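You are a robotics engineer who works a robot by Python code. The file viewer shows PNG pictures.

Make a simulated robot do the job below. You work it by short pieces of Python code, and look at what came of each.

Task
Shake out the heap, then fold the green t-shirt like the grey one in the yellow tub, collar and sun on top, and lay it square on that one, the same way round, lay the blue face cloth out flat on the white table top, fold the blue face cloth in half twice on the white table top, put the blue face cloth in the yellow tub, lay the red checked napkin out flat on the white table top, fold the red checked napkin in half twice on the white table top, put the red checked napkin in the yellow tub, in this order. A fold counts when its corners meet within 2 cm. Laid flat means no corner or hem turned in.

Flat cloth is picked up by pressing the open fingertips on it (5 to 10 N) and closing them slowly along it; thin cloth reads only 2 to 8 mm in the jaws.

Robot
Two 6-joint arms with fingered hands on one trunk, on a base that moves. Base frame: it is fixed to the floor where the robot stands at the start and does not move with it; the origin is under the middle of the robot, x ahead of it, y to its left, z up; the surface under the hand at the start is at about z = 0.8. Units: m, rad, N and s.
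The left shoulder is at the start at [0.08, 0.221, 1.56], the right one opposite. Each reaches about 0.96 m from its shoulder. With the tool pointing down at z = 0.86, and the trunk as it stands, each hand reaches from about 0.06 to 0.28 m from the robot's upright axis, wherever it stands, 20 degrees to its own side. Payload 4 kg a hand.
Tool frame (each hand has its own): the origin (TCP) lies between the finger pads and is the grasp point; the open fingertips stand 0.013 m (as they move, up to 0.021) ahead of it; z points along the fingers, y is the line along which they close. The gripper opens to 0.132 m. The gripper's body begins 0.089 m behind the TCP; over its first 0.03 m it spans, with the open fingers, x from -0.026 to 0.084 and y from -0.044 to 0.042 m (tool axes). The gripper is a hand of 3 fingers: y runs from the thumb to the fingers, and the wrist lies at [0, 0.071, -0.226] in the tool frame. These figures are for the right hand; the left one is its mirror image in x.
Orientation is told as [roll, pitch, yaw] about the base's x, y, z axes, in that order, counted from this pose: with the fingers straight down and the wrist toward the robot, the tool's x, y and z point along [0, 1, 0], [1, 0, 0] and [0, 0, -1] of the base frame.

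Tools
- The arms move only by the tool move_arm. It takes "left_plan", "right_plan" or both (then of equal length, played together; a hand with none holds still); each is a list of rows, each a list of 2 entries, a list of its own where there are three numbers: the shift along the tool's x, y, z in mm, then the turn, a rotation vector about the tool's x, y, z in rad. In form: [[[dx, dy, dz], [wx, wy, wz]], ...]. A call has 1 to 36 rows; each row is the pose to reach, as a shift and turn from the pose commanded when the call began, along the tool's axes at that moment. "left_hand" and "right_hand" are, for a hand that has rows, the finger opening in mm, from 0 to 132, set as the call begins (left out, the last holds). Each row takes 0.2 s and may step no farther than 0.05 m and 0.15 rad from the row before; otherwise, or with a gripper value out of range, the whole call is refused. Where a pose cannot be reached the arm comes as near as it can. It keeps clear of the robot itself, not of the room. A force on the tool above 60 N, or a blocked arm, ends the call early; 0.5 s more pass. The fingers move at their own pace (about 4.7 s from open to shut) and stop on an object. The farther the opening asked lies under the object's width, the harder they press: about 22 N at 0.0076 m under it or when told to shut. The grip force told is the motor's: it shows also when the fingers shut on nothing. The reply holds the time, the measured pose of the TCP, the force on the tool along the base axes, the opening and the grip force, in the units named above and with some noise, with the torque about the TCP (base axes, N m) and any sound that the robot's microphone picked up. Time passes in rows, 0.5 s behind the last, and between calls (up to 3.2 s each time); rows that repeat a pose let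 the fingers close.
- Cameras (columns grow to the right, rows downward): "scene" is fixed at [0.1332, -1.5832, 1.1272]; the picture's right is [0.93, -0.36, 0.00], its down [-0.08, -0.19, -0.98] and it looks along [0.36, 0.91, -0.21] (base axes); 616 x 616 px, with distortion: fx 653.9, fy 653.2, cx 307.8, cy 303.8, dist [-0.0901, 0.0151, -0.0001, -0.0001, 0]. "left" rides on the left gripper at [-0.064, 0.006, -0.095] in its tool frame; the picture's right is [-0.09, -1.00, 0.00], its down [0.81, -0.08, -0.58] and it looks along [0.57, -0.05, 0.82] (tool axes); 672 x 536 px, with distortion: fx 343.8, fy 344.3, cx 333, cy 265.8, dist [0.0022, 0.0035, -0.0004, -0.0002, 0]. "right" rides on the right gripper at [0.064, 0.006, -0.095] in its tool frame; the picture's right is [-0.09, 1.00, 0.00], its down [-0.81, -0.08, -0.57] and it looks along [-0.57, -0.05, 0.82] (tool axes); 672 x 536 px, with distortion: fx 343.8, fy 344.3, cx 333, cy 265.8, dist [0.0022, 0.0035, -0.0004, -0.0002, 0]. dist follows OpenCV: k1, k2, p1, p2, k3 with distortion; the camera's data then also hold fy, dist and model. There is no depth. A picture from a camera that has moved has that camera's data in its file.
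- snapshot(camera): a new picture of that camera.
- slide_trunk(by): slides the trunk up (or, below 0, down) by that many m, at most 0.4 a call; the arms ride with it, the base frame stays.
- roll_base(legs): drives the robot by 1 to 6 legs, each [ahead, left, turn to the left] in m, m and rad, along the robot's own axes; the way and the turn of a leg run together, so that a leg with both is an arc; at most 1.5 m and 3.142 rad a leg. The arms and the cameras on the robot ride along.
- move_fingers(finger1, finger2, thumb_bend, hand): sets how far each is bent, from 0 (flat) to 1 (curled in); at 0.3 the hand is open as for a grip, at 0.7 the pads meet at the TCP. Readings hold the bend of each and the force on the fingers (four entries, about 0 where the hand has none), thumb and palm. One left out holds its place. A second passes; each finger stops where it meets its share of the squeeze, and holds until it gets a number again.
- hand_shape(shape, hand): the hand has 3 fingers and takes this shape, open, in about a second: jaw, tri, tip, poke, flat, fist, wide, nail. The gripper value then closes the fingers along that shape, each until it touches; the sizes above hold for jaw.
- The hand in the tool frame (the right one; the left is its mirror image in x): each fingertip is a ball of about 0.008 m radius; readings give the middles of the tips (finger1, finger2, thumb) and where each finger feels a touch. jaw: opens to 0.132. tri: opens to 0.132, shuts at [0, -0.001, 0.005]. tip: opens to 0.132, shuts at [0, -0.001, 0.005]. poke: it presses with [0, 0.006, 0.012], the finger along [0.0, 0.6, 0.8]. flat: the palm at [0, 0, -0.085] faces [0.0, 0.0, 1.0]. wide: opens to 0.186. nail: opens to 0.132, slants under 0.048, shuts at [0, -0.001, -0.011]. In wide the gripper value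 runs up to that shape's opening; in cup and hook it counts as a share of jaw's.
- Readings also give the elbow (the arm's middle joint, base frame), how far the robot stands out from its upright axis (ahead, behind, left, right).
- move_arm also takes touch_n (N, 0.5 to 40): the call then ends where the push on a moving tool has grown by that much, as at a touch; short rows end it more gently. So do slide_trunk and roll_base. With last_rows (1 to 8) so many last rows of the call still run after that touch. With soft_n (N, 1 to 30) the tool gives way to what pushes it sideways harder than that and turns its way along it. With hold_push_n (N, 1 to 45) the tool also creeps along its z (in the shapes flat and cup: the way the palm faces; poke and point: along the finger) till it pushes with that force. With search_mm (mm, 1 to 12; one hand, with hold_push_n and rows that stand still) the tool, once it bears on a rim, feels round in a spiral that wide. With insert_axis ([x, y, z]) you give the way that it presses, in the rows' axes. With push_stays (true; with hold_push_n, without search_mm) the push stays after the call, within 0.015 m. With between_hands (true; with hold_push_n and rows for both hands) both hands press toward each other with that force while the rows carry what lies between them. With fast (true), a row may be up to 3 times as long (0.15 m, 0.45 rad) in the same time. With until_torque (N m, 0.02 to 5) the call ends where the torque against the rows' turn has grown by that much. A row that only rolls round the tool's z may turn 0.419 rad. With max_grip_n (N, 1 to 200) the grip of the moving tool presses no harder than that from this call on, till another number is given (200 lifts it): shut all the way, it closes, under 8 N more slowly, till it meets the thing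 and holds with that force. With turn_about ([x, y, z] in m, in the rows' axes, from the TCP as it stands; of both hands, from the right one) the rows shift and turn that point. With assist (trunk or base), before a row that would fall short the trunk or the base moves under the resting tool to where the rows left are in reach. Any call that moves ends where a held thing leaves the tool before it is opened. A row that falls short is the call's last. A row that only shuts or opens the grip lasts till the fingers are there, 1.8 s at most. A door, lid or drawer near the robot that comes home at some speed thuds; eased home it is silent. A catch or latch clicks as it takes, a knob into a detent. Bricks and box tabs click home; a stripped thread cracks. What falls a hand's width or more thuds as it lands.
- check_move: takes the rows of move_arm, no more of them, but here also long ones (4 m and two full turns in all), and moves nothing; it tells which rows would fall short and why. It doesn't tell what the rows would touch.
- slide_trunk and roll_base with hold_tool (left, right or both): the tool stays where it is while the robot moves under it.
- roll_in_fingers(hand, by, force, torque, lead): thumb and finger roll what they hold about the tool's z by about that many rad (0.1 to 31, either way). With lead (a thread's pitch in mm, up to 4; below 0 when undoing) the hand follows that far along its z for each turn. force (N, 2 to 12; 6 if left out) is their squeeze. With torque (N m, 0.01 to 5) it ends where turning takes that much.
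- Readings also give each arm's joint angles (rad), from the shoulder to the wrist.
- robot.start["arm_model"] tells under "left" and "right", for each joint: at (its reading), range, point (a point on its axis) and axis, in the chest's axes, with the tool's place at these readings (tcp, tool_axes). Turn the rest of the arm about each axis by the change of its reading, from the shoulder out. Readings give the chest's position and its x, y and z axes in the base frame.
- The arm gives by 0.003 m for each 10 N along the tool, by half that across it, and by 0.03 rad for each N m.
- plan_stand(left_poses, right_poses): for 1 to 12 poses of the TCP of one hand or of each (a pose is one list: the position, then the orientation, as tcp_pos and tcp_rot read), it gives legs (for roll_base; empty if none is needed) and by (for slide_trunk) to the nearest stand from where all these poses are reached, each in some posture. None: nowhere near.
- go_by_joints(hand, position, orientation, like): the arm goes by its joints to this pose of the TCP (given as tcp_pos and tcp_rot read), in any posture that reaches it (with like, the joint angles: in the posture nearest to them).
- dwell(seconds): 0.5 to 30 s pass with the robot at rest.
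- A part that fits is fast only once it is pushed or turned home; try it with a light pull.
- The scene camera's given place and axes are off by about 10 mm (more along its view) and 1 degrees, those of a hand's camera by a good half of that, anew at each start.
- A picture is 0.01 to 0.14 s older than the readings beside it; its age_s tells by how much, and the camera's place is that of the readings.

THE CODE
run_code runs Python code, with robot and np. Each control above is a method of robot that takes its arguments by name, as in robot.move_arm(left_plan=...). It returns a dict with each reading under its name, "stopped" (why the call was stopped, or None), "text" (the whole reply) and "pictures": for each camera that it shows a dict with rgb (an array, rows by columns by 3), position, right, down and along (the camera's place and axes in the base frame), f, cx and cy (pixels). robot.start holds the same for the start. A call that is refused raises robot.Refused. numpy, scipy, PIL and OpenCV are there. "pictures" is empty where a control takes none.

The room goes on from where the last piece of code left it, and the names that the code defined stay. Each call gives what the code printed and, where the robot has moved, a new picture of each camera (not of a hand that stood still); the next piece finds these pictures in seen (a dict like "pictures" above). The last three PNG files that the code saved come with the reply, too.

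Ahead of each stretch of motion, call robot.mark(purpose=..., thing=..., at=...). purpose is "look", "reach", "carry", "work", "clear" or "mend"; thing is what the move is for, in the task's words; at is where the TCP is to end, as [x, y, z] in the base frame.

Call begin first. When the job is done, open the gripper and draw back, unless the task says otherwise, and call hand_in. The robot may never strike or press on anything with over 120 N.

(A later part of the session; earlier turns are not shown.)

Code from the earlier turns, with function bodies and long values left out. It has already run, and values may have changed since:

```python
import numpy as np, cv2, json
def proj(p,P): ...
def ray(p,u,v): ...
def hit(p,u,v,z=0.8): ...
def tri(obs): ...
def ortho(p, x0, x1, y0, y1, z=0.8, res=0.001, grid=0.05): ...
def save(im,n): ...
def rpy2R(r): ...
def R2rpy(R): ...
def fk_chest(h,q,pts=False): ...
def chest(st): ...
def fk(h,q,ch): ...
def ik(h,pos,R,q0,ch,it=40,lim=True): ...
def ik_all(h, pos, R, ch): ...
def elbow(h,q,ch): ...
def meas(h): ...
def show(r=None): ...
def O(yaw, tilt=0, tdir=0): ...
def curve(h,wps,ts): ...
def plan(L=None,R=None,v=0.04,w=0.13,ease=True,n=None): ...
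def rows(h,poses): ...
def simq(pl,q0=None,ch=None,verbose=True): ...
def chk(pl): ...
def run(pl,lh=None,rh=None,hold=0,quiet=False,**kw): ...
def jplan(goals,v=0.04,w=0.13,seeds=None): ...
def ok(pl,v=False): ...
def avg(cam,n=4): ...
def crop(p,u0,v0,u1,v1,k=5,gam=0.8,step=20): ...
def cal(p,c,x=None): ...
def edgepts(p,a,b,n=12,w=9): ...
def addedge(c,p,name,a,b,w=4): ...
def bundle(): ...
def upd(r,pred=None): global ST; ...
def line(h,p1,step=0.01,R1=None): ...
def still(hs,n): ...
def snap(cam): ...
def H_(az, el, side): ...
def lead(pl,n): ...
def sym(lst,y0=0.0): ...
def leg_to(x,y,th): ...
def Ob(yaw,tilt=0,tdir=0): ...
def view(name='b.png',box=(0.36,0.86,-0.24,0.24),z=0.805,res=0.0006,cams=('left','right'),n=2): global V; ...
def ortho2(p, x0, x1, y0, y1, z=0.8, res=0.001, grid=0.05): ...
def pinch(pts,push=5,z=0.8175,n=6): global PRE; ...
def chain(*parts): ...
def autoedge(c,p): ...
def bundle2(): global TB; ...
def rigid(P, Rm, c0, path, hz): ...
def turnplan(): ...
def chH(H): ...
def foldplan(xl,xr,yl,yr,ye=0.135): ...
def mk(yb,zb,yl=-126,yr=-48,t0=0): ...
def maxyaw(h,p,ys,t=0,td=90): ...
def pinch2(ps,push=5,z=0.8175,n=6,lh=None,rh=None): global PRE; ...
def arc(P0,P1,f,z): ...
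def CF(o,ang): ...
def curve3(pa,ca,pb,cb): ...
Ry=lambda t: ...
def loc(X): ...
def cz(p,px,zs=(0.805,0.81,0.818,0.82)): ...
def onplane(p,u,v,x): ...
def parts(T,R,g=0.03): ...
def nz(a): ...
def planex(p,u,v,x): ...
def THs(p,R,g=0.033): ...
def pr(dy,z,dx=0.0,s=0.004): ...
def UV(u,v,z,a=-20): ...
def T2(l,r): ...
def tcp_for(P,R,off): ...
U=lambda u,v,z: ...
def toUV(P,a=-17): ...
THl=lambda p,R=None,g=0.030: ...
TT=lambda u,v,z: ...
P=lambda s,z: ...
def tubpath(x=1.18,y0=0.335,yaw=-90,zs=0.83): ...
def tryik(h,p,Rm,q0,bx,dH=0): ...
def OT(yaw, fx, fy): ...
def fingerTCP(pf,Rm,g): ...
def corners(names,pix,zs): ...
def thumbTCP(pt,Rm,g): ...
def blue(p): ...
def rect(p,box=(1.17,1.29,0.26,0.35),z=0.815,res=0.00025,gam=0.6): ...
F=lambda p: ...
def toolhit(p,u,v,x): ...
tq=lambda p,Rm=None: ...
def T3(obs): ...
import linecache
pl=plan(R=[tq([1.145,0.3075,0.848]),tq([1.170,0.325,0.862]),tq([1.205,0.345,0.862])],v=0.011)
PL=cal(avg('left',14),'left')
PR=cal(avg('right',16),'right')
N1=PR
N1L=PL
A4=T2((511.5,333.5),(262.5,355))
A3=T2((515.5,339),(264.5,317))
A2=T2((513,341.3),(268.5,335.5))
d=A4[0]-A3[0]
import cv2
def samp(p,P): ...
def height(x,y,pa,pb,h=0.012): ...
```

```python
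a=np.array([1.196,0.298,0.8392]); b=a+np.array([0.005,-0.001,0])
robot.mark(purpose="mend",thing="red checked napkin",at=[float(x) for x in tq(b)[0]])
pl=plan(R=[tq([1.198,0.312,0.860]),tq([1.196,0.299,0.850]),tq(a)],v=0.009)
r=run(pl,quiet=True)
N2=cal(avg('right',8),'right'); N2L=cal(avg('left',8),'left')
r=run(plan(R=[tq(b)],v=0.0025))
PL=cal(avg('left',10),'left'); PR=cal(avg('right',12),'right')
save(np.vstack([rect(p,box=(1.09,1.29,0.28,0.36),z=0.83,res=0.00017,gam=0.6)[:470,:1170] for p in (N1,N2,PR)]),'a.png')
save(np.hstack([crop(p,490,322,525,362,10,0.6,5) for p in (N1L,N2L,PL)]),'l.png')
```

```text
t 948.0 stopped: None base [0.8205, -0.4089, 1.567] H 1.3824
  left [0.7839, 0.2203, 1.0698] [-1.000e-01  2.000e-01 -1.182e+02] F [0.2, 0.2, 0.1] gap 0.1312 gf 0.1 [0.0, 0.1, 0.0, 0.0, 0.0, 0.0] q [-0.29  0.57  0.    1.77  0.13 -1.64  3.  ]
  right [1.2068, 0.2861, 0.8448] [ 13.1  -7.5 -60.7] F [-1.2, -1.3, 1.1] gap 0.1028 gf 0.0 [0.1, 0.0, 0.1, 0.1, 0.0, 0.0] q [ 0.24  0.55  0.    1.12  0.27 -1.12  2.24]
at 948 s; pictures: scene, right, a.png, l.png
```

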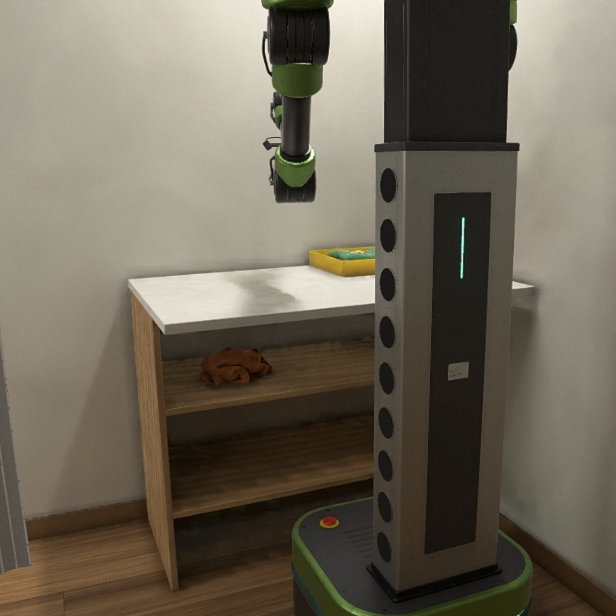

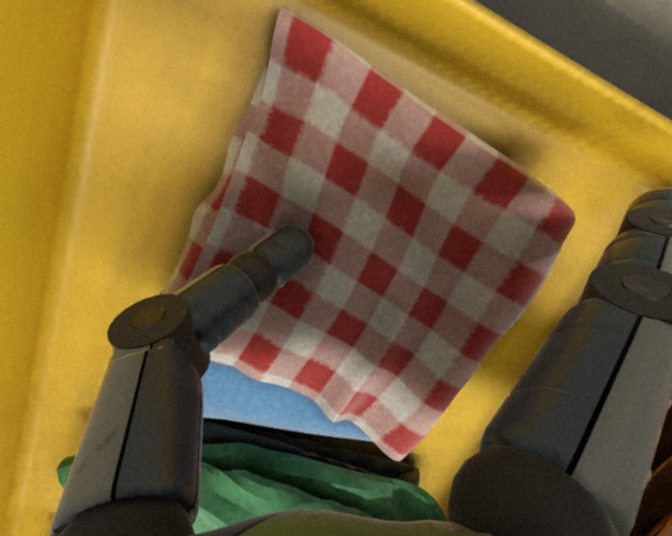

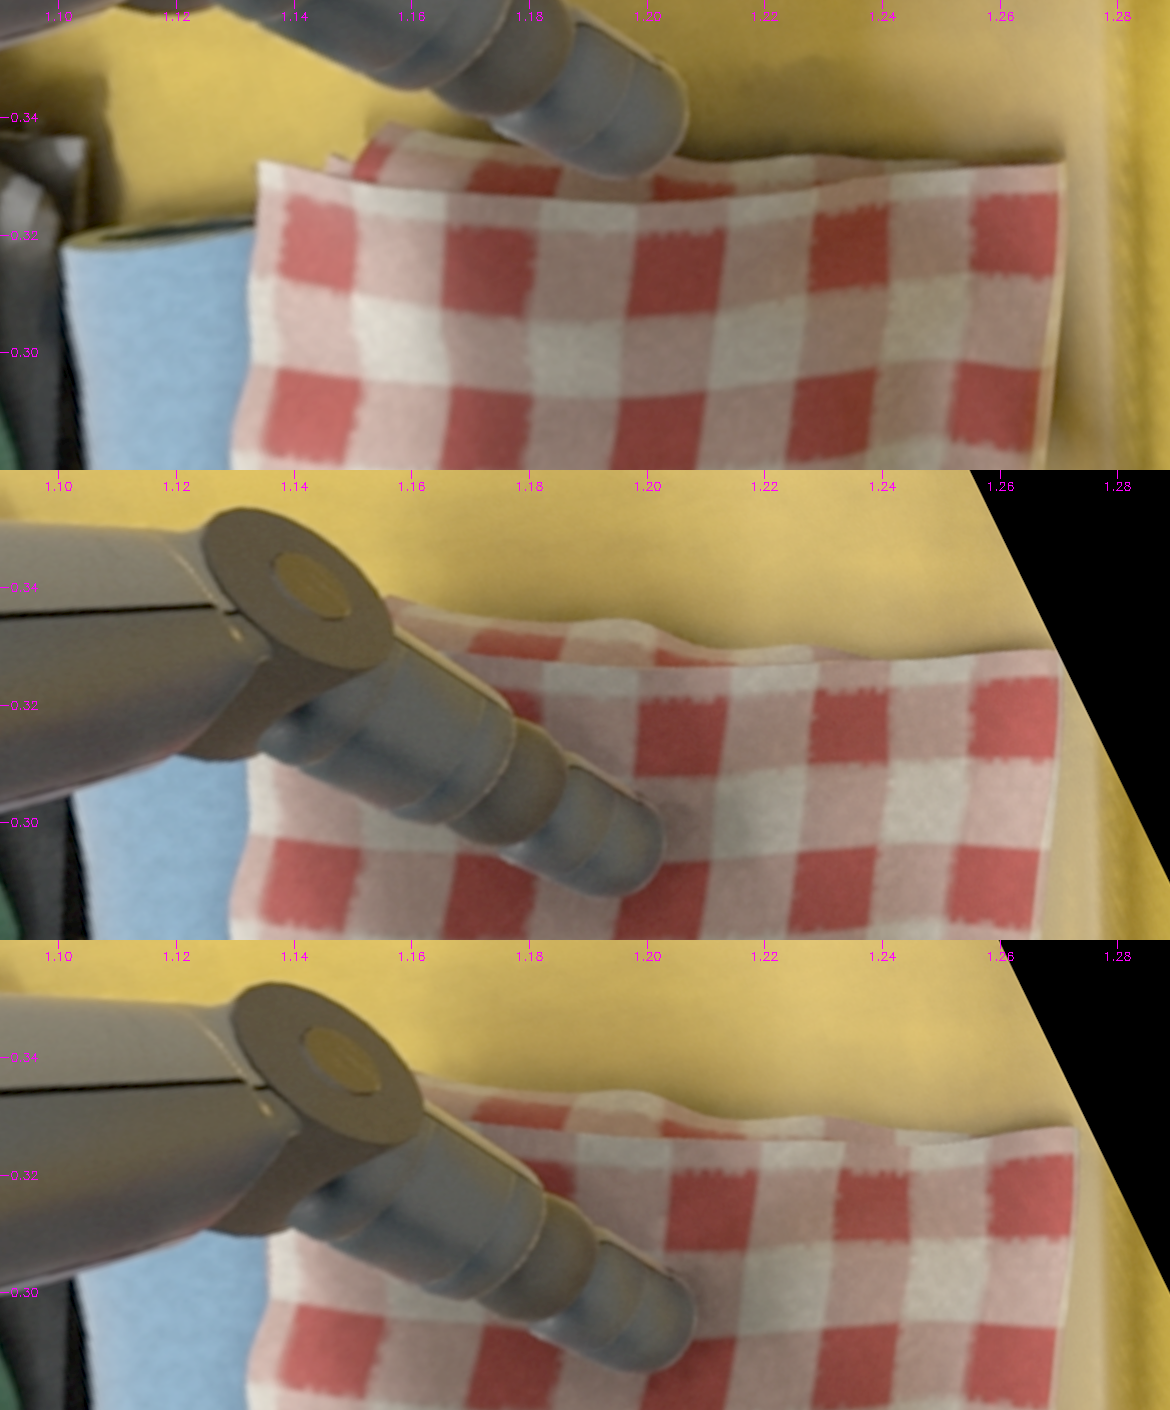

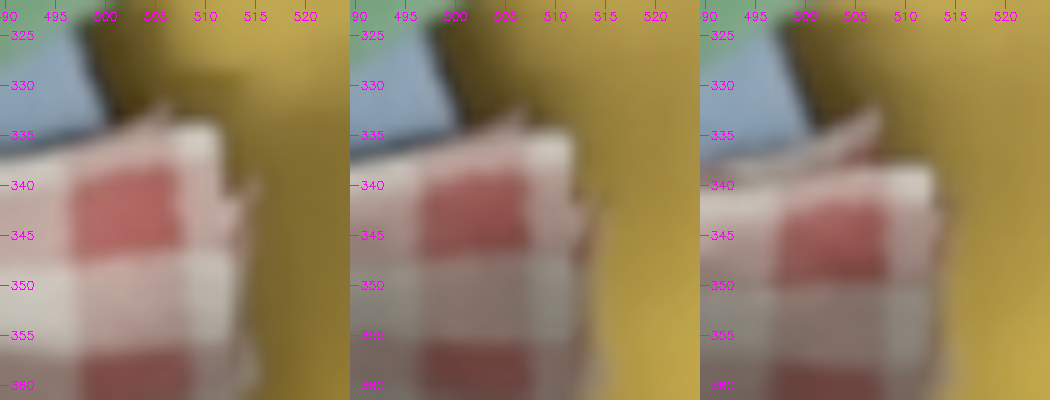

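```python
N3=PR; N3L=PL
a=np.array([1.201,0.297,0.8362]); b=a+np.array([-0.006,-0.0015,0])
robot.mark(purpose="mend",thing="red checked napkin",at=[float(x) for x in tq(b)[0]])
pl=plan(R=[tq(a)],v=0.003,n=1); pl['right']+=[tq(a+(b-a)*k/3) for k in (1,2,3)]
r=run(pl)
PL=cal(avg('left',10),'left'); PR=cal(avg('right',12),'right')
save(np.vstack([rect(p,box=(1.09,1.29,0.28,0.36),z=0.83,res=0.00017,gam=0.6)[:470,:1170] for p in (N3,PR)]),'a.png')
save(np.hstack([crop(p,490,318,525,362,14,0.6,5) for p in (N3L,PL)]),'l.png')
```

```text
t 949.1 stopped: None base [0.8205, -0.4089, 1.567] H 1.3824
  left [0.7838, 0.2203, 1.0698] [-1.000e-01  2.000e-01 -1.182e+02] F [0.4, -0.1, -0.2] gap 0.1312 gf 0.0 [0.0, 0.0, 0.0, 0.0, 0.0, 0.1] q [-0.29  0.57  0.    1.77  0.13 -1.64  3.  ]
  right [1.2005, 0.2841, 0.8414] [ 13.1  -7.5 -61.2] F [-0.4, -1.2, 1.6] gap 0.1028 gf 0.2 [0.1, 0.0, 0.0, 0.0, 0.0, 0.0] q [ 0.23  0.53  0.    1.12  0.26 -1.11  2.26]
at 949 s; pictures: scene, right, a.png, l.png
```

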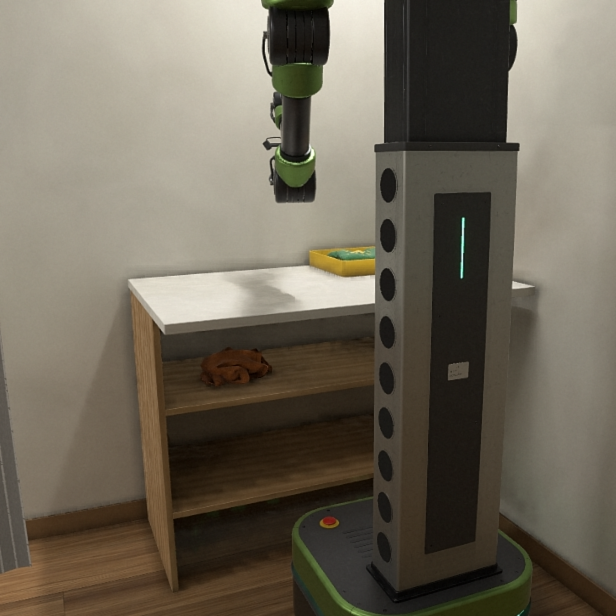

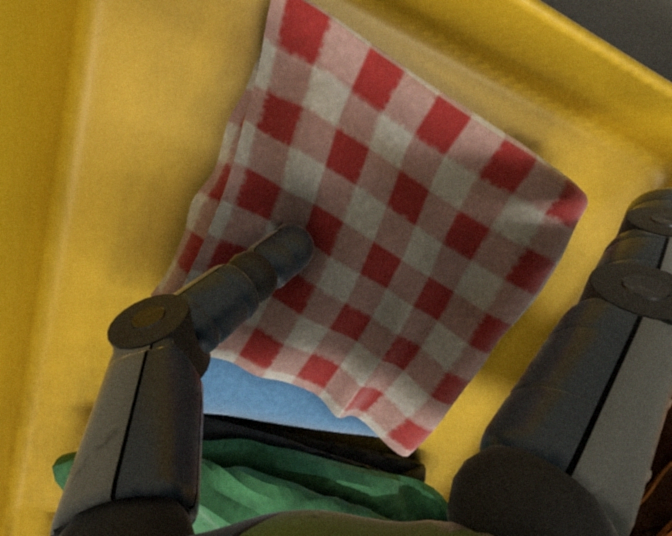

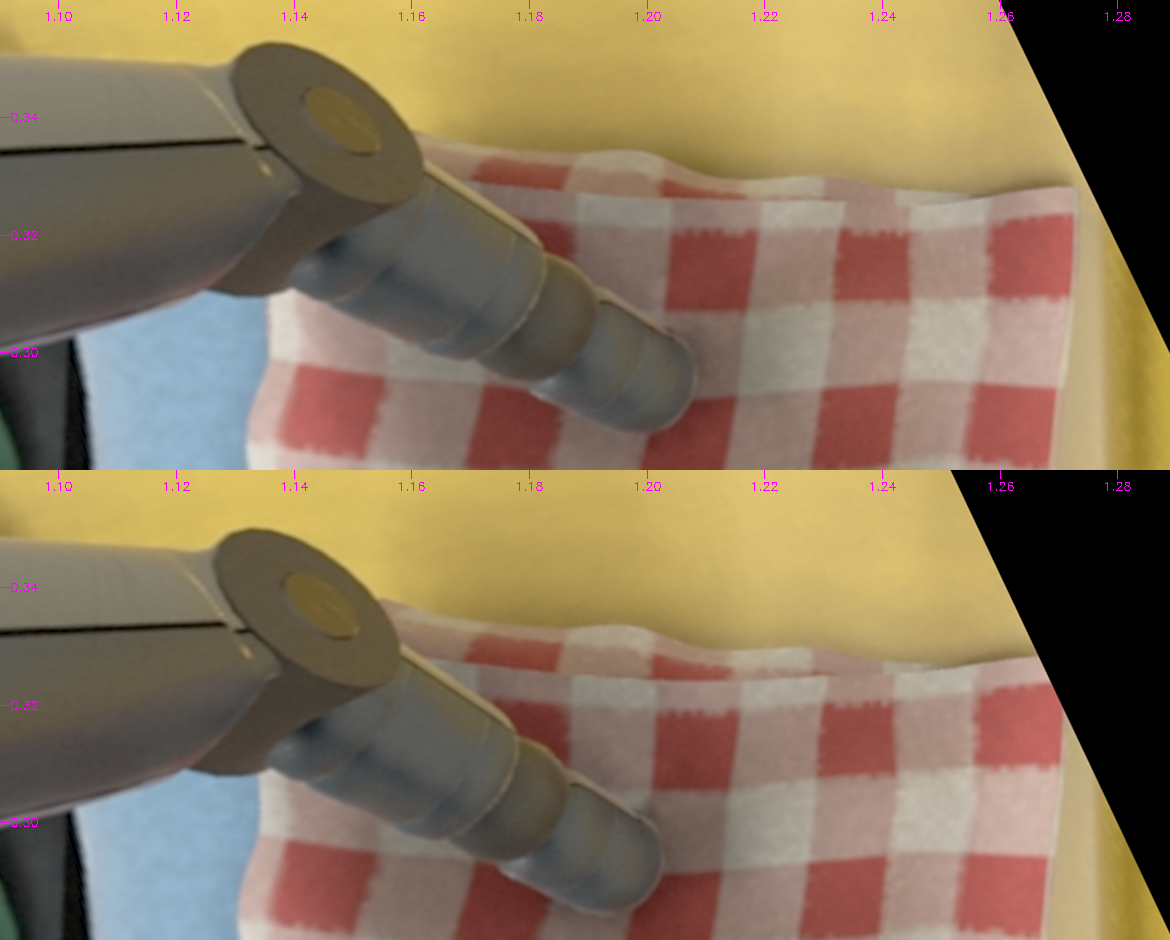

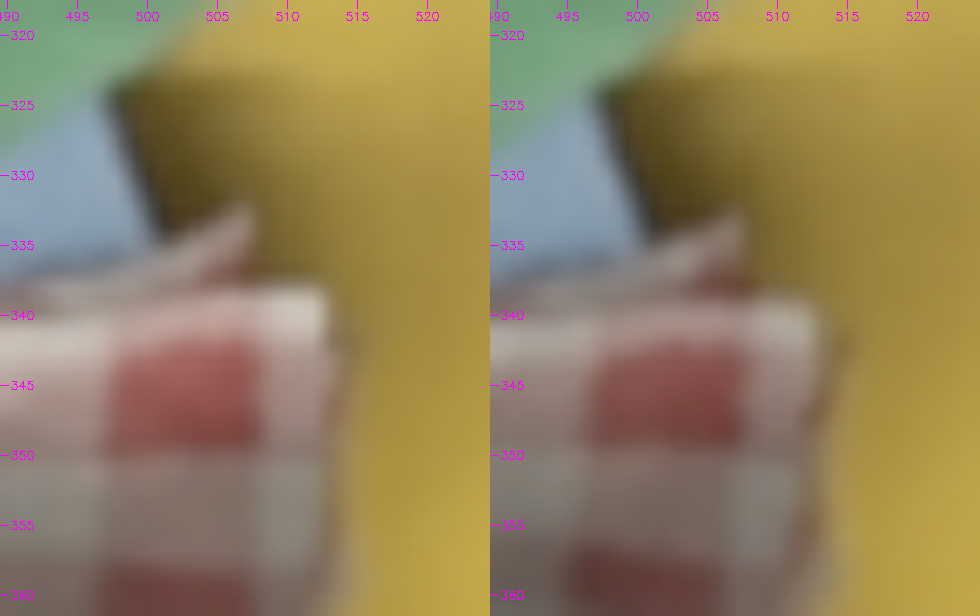

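```python
N4=PR; N4L=PL
a=b.copy(); b=a+np.array([-0.005,-0.001,0])
r=run({'right':[tq(a+(b-a)*k/3) for k in (1,2,3)]})
PL=cal(avg('left',10),'left'); PR=cal(avg('right',12),'right')
save(np.vstack([rect(p,box=(1.09,1.29,0.28,0.36),z=0.83,res=0.00017,gam=0.6)[:470,:1170] for p in (N4,PR)]),'a.png')
save(np.hstack([crop(p,490,318,525,362,14,0.6,5) for p in (N4L,PL)]),'l.png')
```

```text
t 950.0 stopped: None base [0.8205, -0.4089, 1.567] H 1.3824
  left [0.7838, 0.2203, 1.0698] [-1.000e-01  2.000e-01 -1.182e+02] F [0.5, 0.1, -0.1] gap 0.1312 gf 0.1 [0.0, 0.0, 0.0, 0.0, 0.0, 0.0] q [-0.29  0.57  0.    1.77  0.13 -1.64  3.  ]
  right [1.1955, 0.2833, 0.8411] [ 13.   -7.5 -60.7] F [0.2, -0.6, 1.5] gap 0.1028 gf 0.0 [0.0, 0.0, 0.1, 0.0, 0.0, 0.1] q [ 0.22  0.53  0.    1.13  0.26 -1.11  2.26]
at 950 s; pictures: scene, right, a.png, l.png
```

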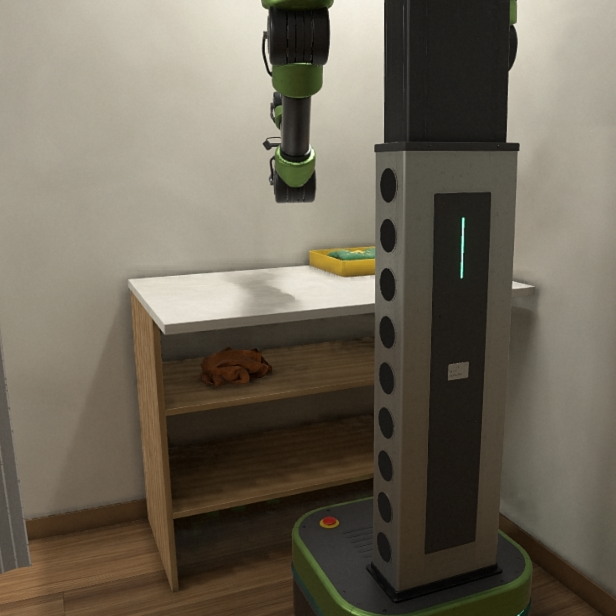

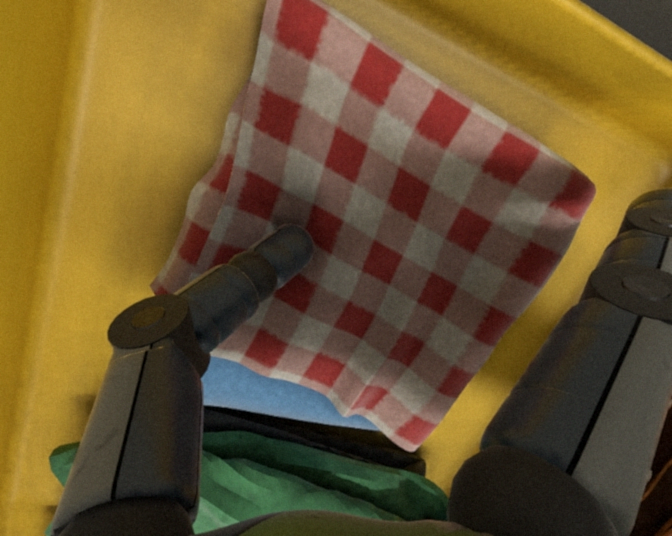

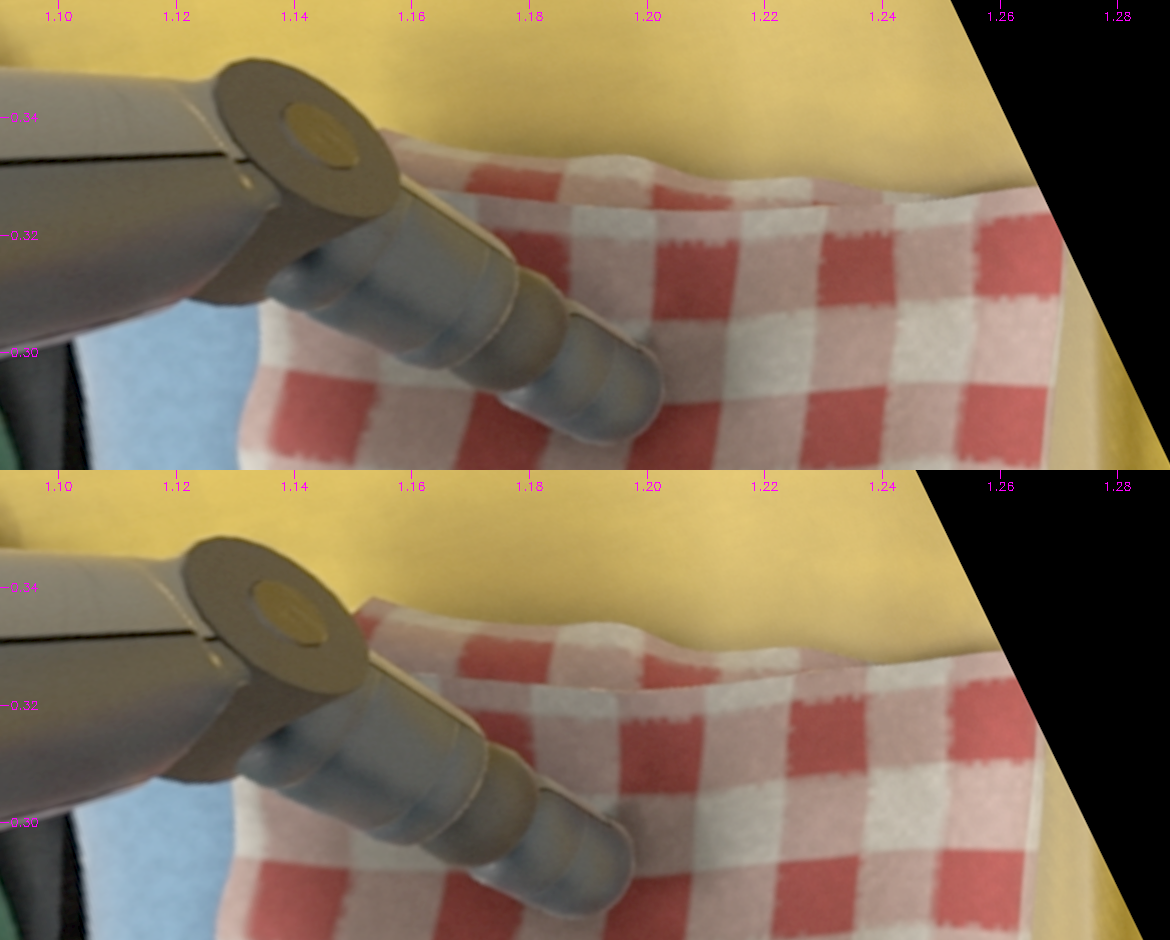

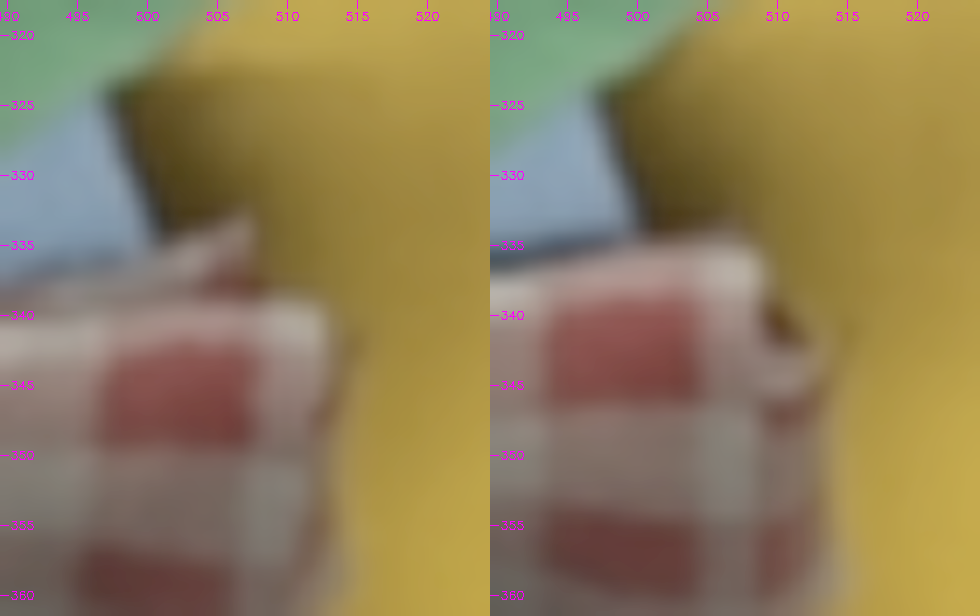

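```python
N5=PR; N5L=PL
a=b.copy(); a[2]=0.8393; b=a+np.array([0.008,0.0035,0])
robot.mark(purpose="mend",thing="red checked napkin",at=[float(x) for x in tq(b)[0]])
r=run({'right':[tq(a),tq(a)]+[tq(a+(b-a)*k/4) for k in (1,2,3,4)]})
PL=cal(avg('left',10),'left'); PR=cal(avg('right',12),'right')
save(np.vstack([rect(p,box=(1.09,1.29,0.28,0.36),z=0.83,res=0.00017,gam=0.6)[:470,:1170] for p in (N5,PR)]),'a.png')
save(np.hstack([crop(p,490,318,525,362,14,0.6,5) for p in (N5L,PL)]),'l.png')
```

```text
t 951.6 stopped: None base [0.8205, -0.4089, 1.567] H 1.3824
  left [0.7839, 0.2203, 1.0698] [-1.000e-01  2.000e-01 -1.182e+02] F [0.2, 0.0, 0.2] gap 0.1312 gf 0.0 [0.0, 0.0, 0.0, 0.0, 0.0, 0.1] q [-0.29  0.57  0.    1.77  0.13 -1.64  3.  ]
  right [1.2022, 0.2867, 0.8442] [ 13.   -7.5 -60.7] F [-0.8, -1.0, 1.5] gap 0.1028 gf 0.0 [0.0, 0.0, 0.1, 0.0, 0.0, 0.0] q [ 0.23  0.55  0.    1.12  0.27 -1.12  2.25]
at 952 s; pictures: scene, right, a.png, l.png
```

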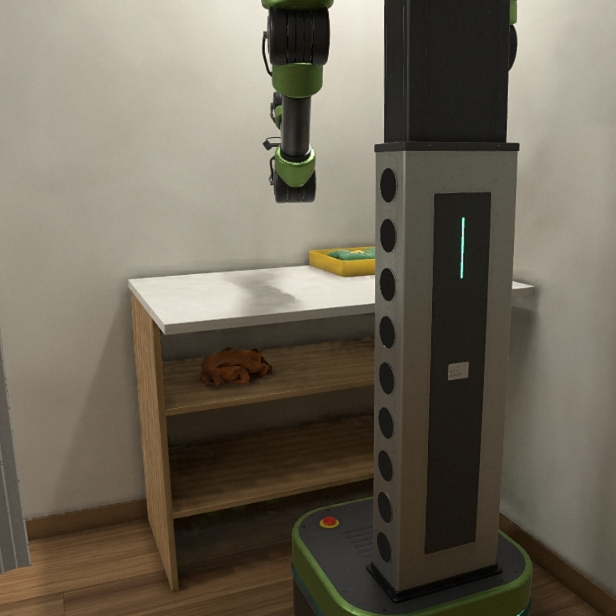

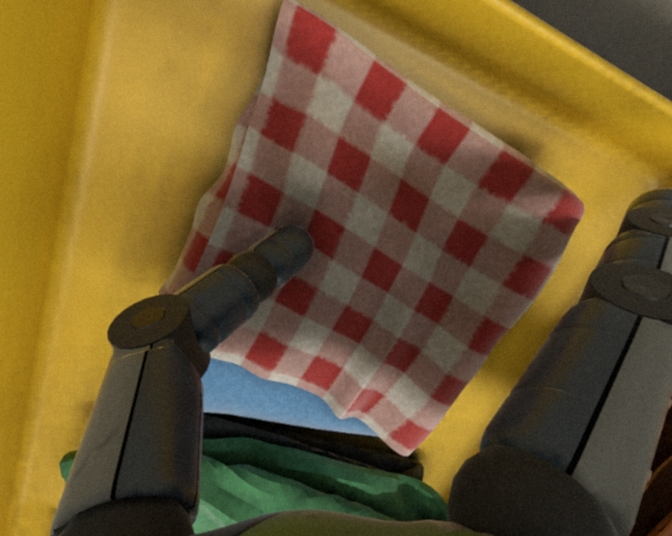

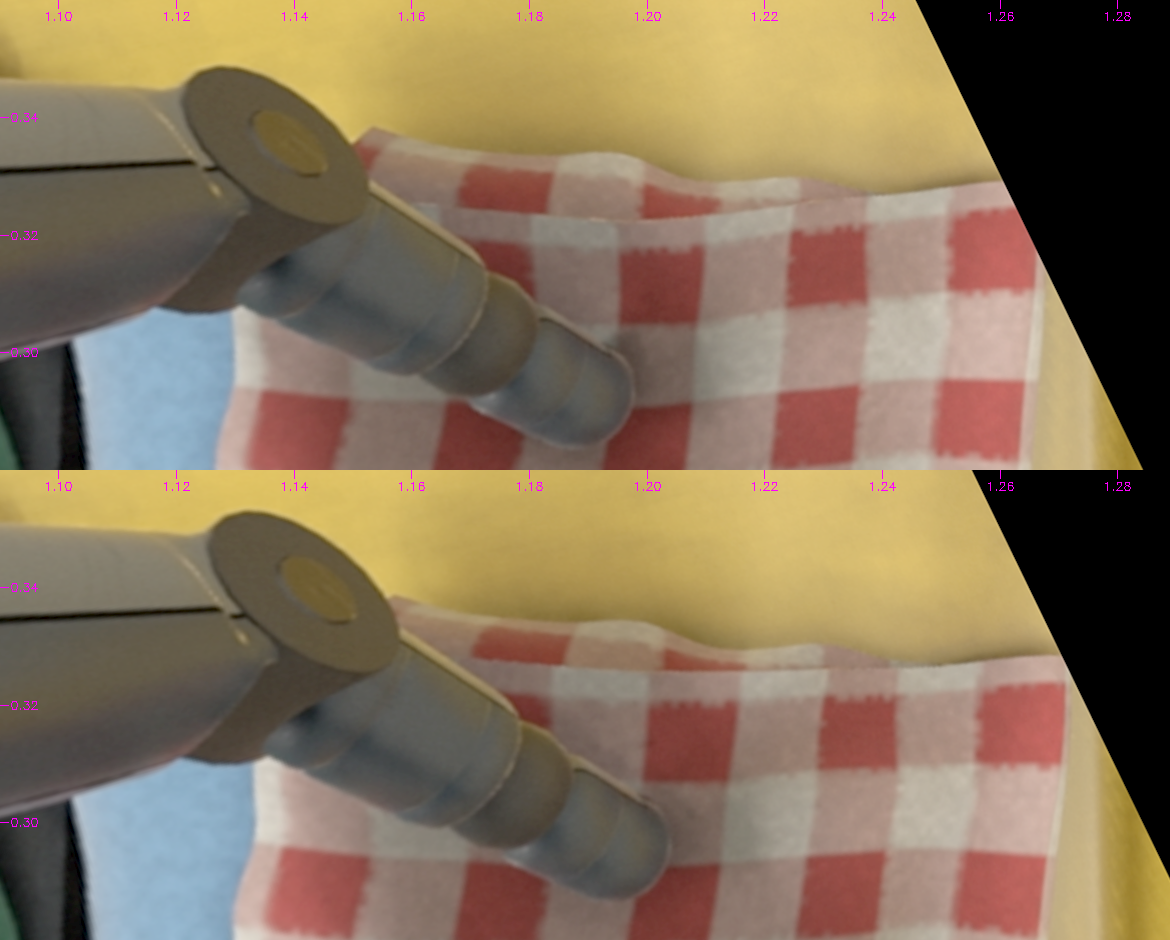

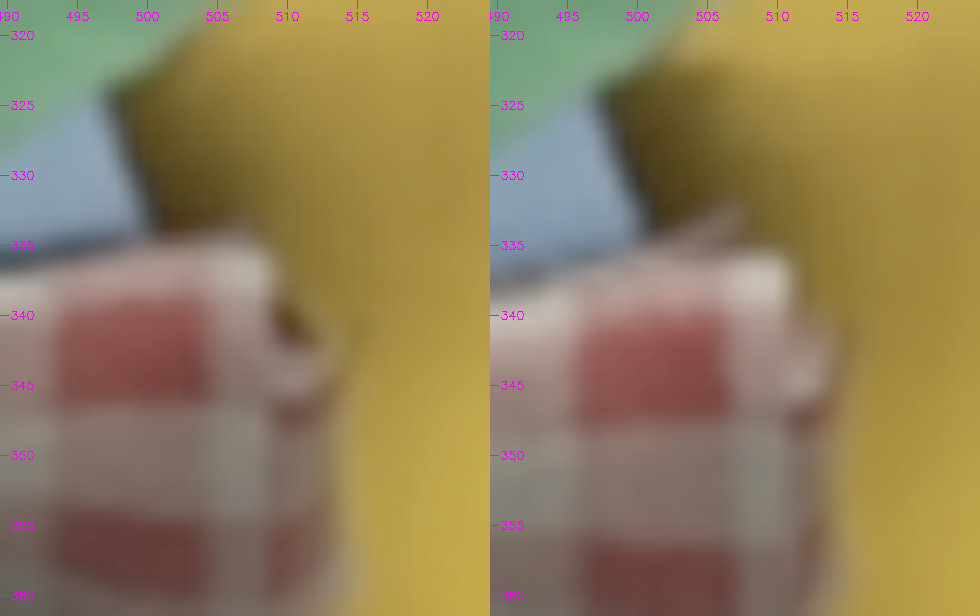

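```python
N6=PR; N6L=PL
a=b.copy(); a[2]=0.8396; b=a+np.array([0.0052,0.001,0])
r=run({'right':[tq(a+(b-a)*k/3) for k in (1,2,3)]})
PL=cal(avg('left',10),'left'); PR=cal(avg('right',12),'right')
save(np.vstack([rect(p,box=(1.09,1.29,0.28,0.36),z=0.83,res=0.00017,gam=0.6)[:470,:1170] for p in (N6,PR)]),'a.png')
save(np.hstack([crop(p,490,318,525,362,14,0.6,5) for p in (N6L,PL)]),'l.png')
```

```text
t 952.7 stopped: None base [0.8205, -0.4089, 1.567] H 1.3824
  left [0.7839, 0.2203, 1.0698] [-1.000e-01  2.000e-01 -1.182e+02] F [0.4, -0.1, -0.1] gap 0.1312 gf 0.1 [0.1, 0.1, 0.0, 0.1, 0.1, 0.0] q [-0.29  0.57  0.    1.77  0.13 -1.64  3.  ]
  right [1.209, 0.2883, 0.8455] [ 13.3  -7.3 -61.2] F [-0.6, -0.4, 0.9] gap 0.1028 gf 0.0 [0.1, 0.1, 0.0, 0.0, 0.0, 0.0] q [ 0.24  0.55  0.    1.11  0.27 -1.11  2.24]
at 953 s; pictures: scene, right, a.png, l.png
```

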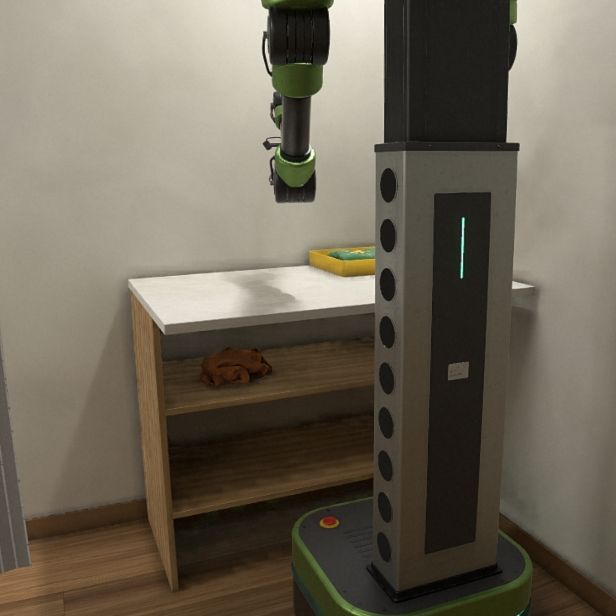

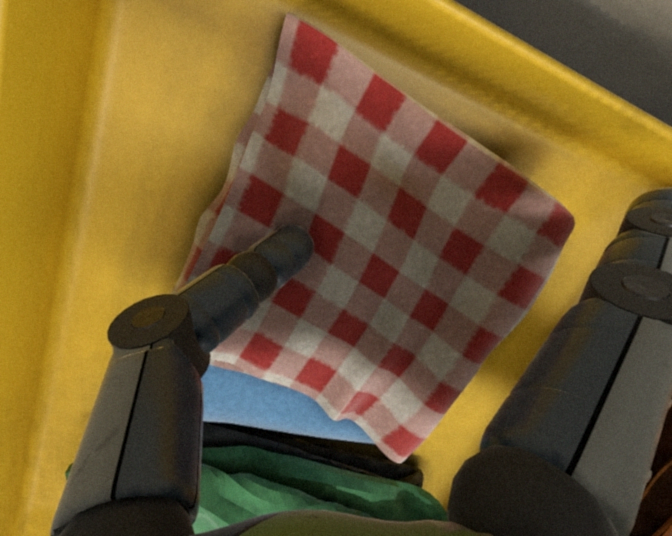

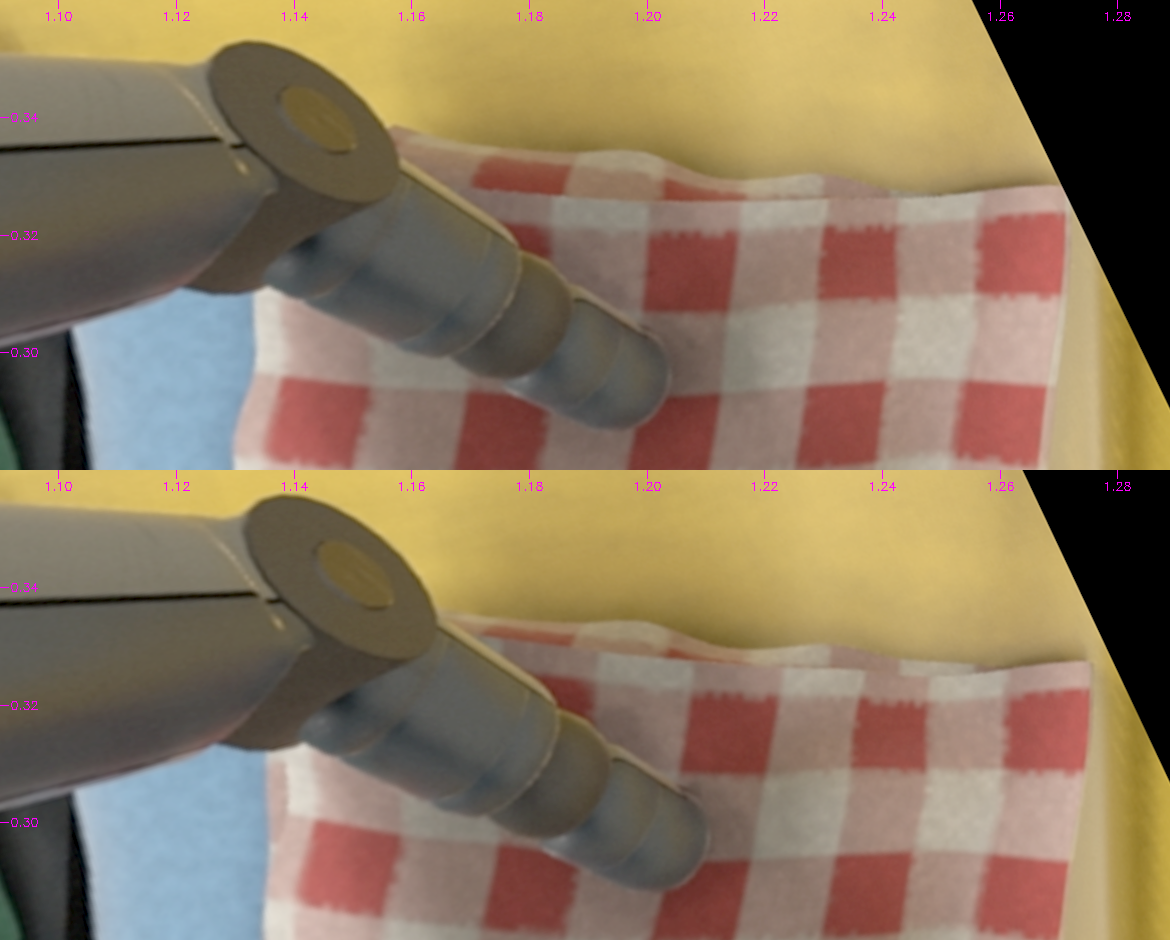

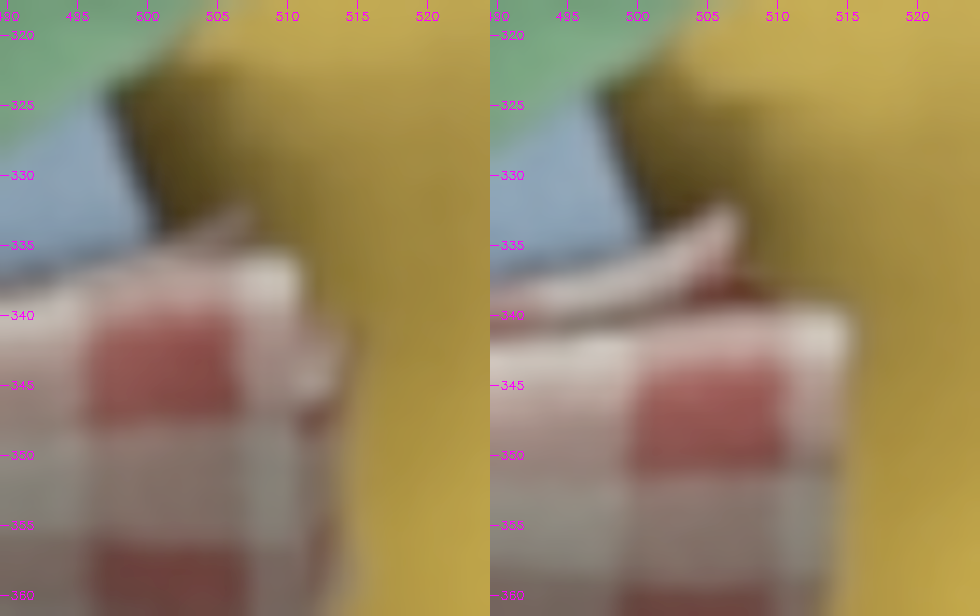

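```python
N7=PR; N7L=PL
robot.mark(purpose="clear",thing="red checked napkin",at=[float(x) for x in tq([1.200,0.345,0.864])[0]])
pl=plan(R=[tq([1.203,0.299,0.851]),tq([1.202,0.320,0.864]),tq([1.200,0.345,0.864])],v=0.011)
r=run(pl)
PL=cal(avg('left',16),'left'); PR=cal(avg('right',16),'right')
save(rect(PR,box=(1.09,1.29,0.17,0.35),z=0.83,res=0.00018,gam=0.65),'a.png')
save(crop(PR,245,280,325,385,10,0.55,5),'b.png')
save(crop(PL,490,322,525,357,26,0.55,5),'l.png')
```

```text
t 954.7 stopped: None base [0.8205, -0.4089, 1.567] H 1.3824
  left [0.7839, 0.2203, 1.0698] [-1.000e-01  2.000e-01 -1.182e+02] F [0.4, 0.0, 0.2] gap 0.1312 gf 0.1 [0.1, 0.1, 0.0, 0.1, 0.0, 0.0] q [-0.29  0.57  0.    1.77  0.13 -1.64  3.  ]
  right [1.2061, 0.3337, 0.8695] [ 12.9  -7.6 -60.7] F [-0.5, -0.8, 1.0] gap 0.1028 gf 0.1 [0.0, 0.1, 0.0, 0.0, 0.0, 0.0] q [ 0.22  0.71  0.    0.9   0.27 -1.07  2.25]
at 955 s; pictures: scene, right, a.png, b.png, l.png
```

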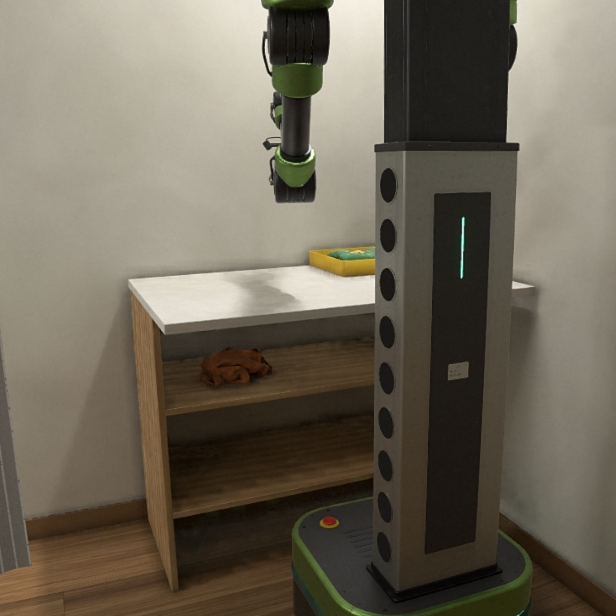

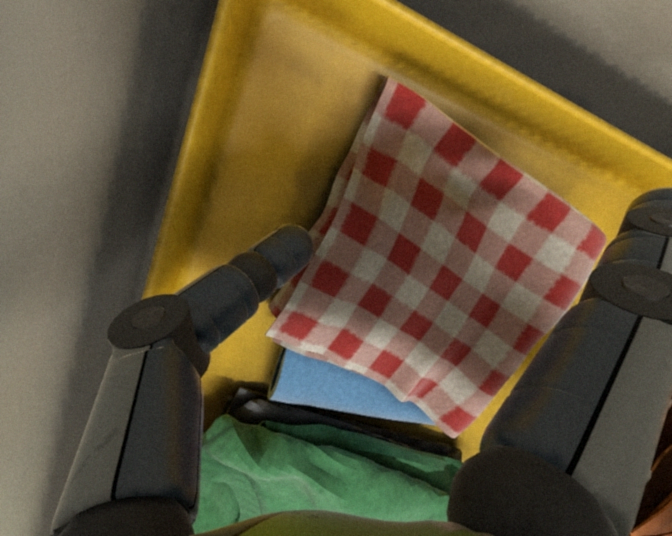

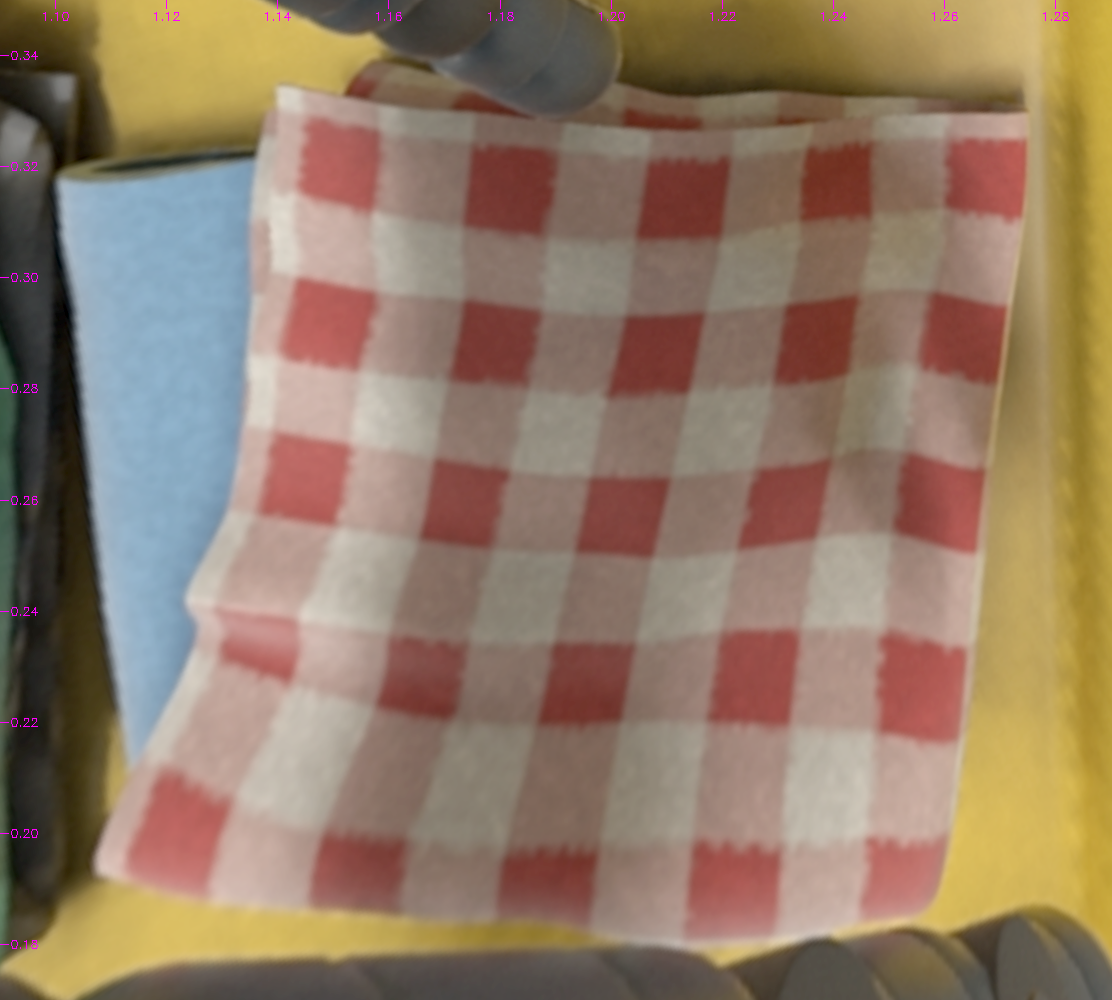

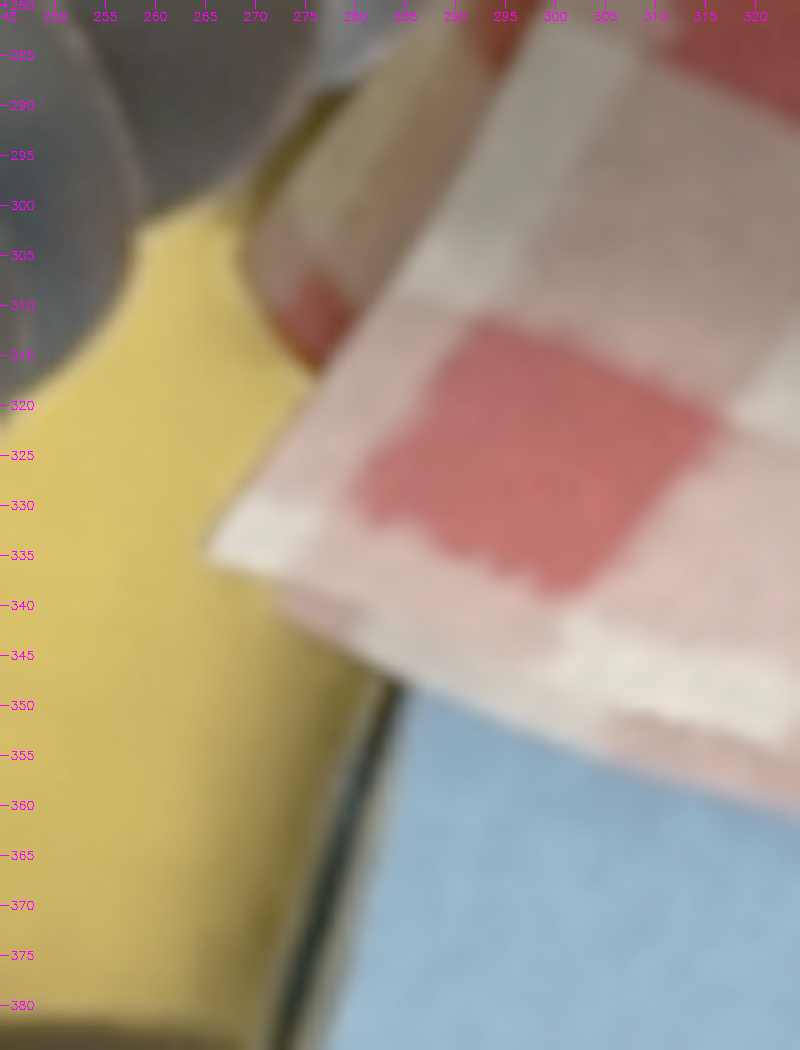

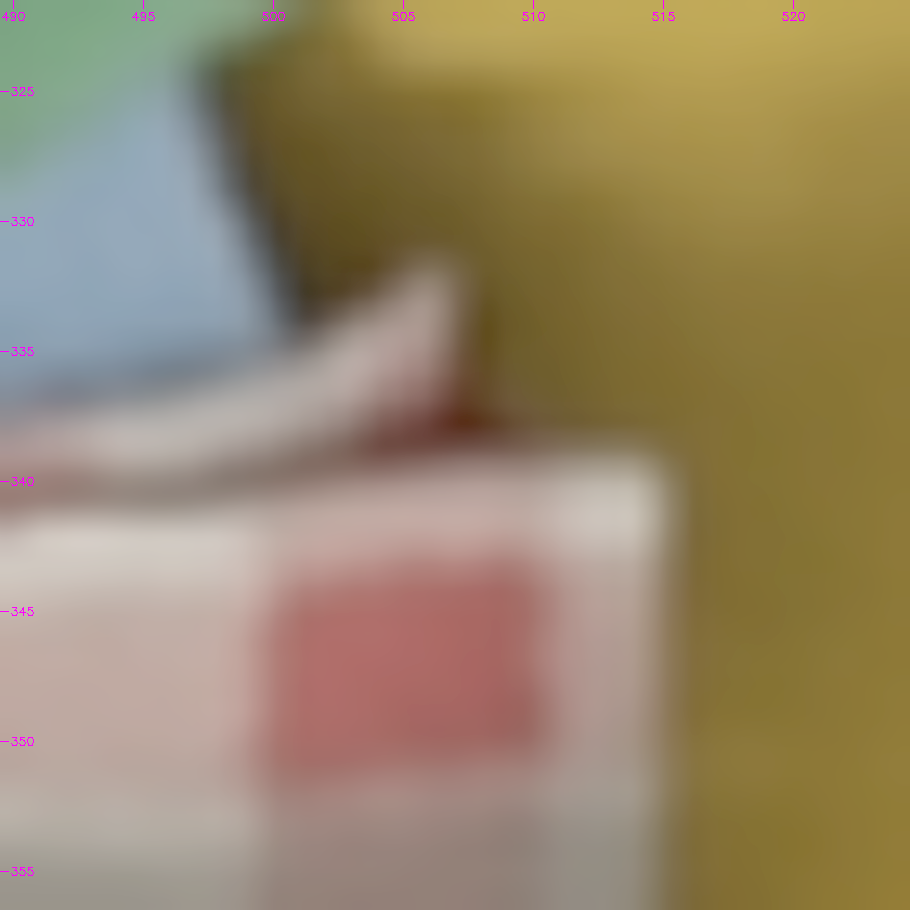

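```python
N8=PR; N8L=PL
A4=T2((515,339),(264.7,335.5)); A1=T2((506.7,331.2),(271.5,341))
print('L4',A4,'L1',A1)
for z in (0.823,0.825,0.827):
    p=hit(PR,268.3,305,z);print('L3',p.round(4),proj(PL,p).round(1),'to L1',np.linalg.norm((p-A1[0])[:2]).round(4),np.linalg.norm(p-A1[0]).round(4),'to L4',np.linalg.norm(p-A4[0]).round(4))
```

```text
L4 (array([1.1427, 0.3358, 0.835 ]), np.float64(0.6)) L1 (array([1.1347, 0.3296, 0.8256]), np.float64(0.3))
L3 [1.1536 0.3383 0.823 ] [513.7 337.2] to L1 0.0208 0.021 to L4 0.0164
L3 [1.1546 0.3386 0.825 ] [514.6 338.7] to L1 0.0219 0.0219 to L4 0.0158
L3 [1.1557 0.3388 0.827 ] [515.5 340.2] to L1 0.0229 0.023 to L4 0.0155
at 955 s; pictures: none, as the robot has not moved
```

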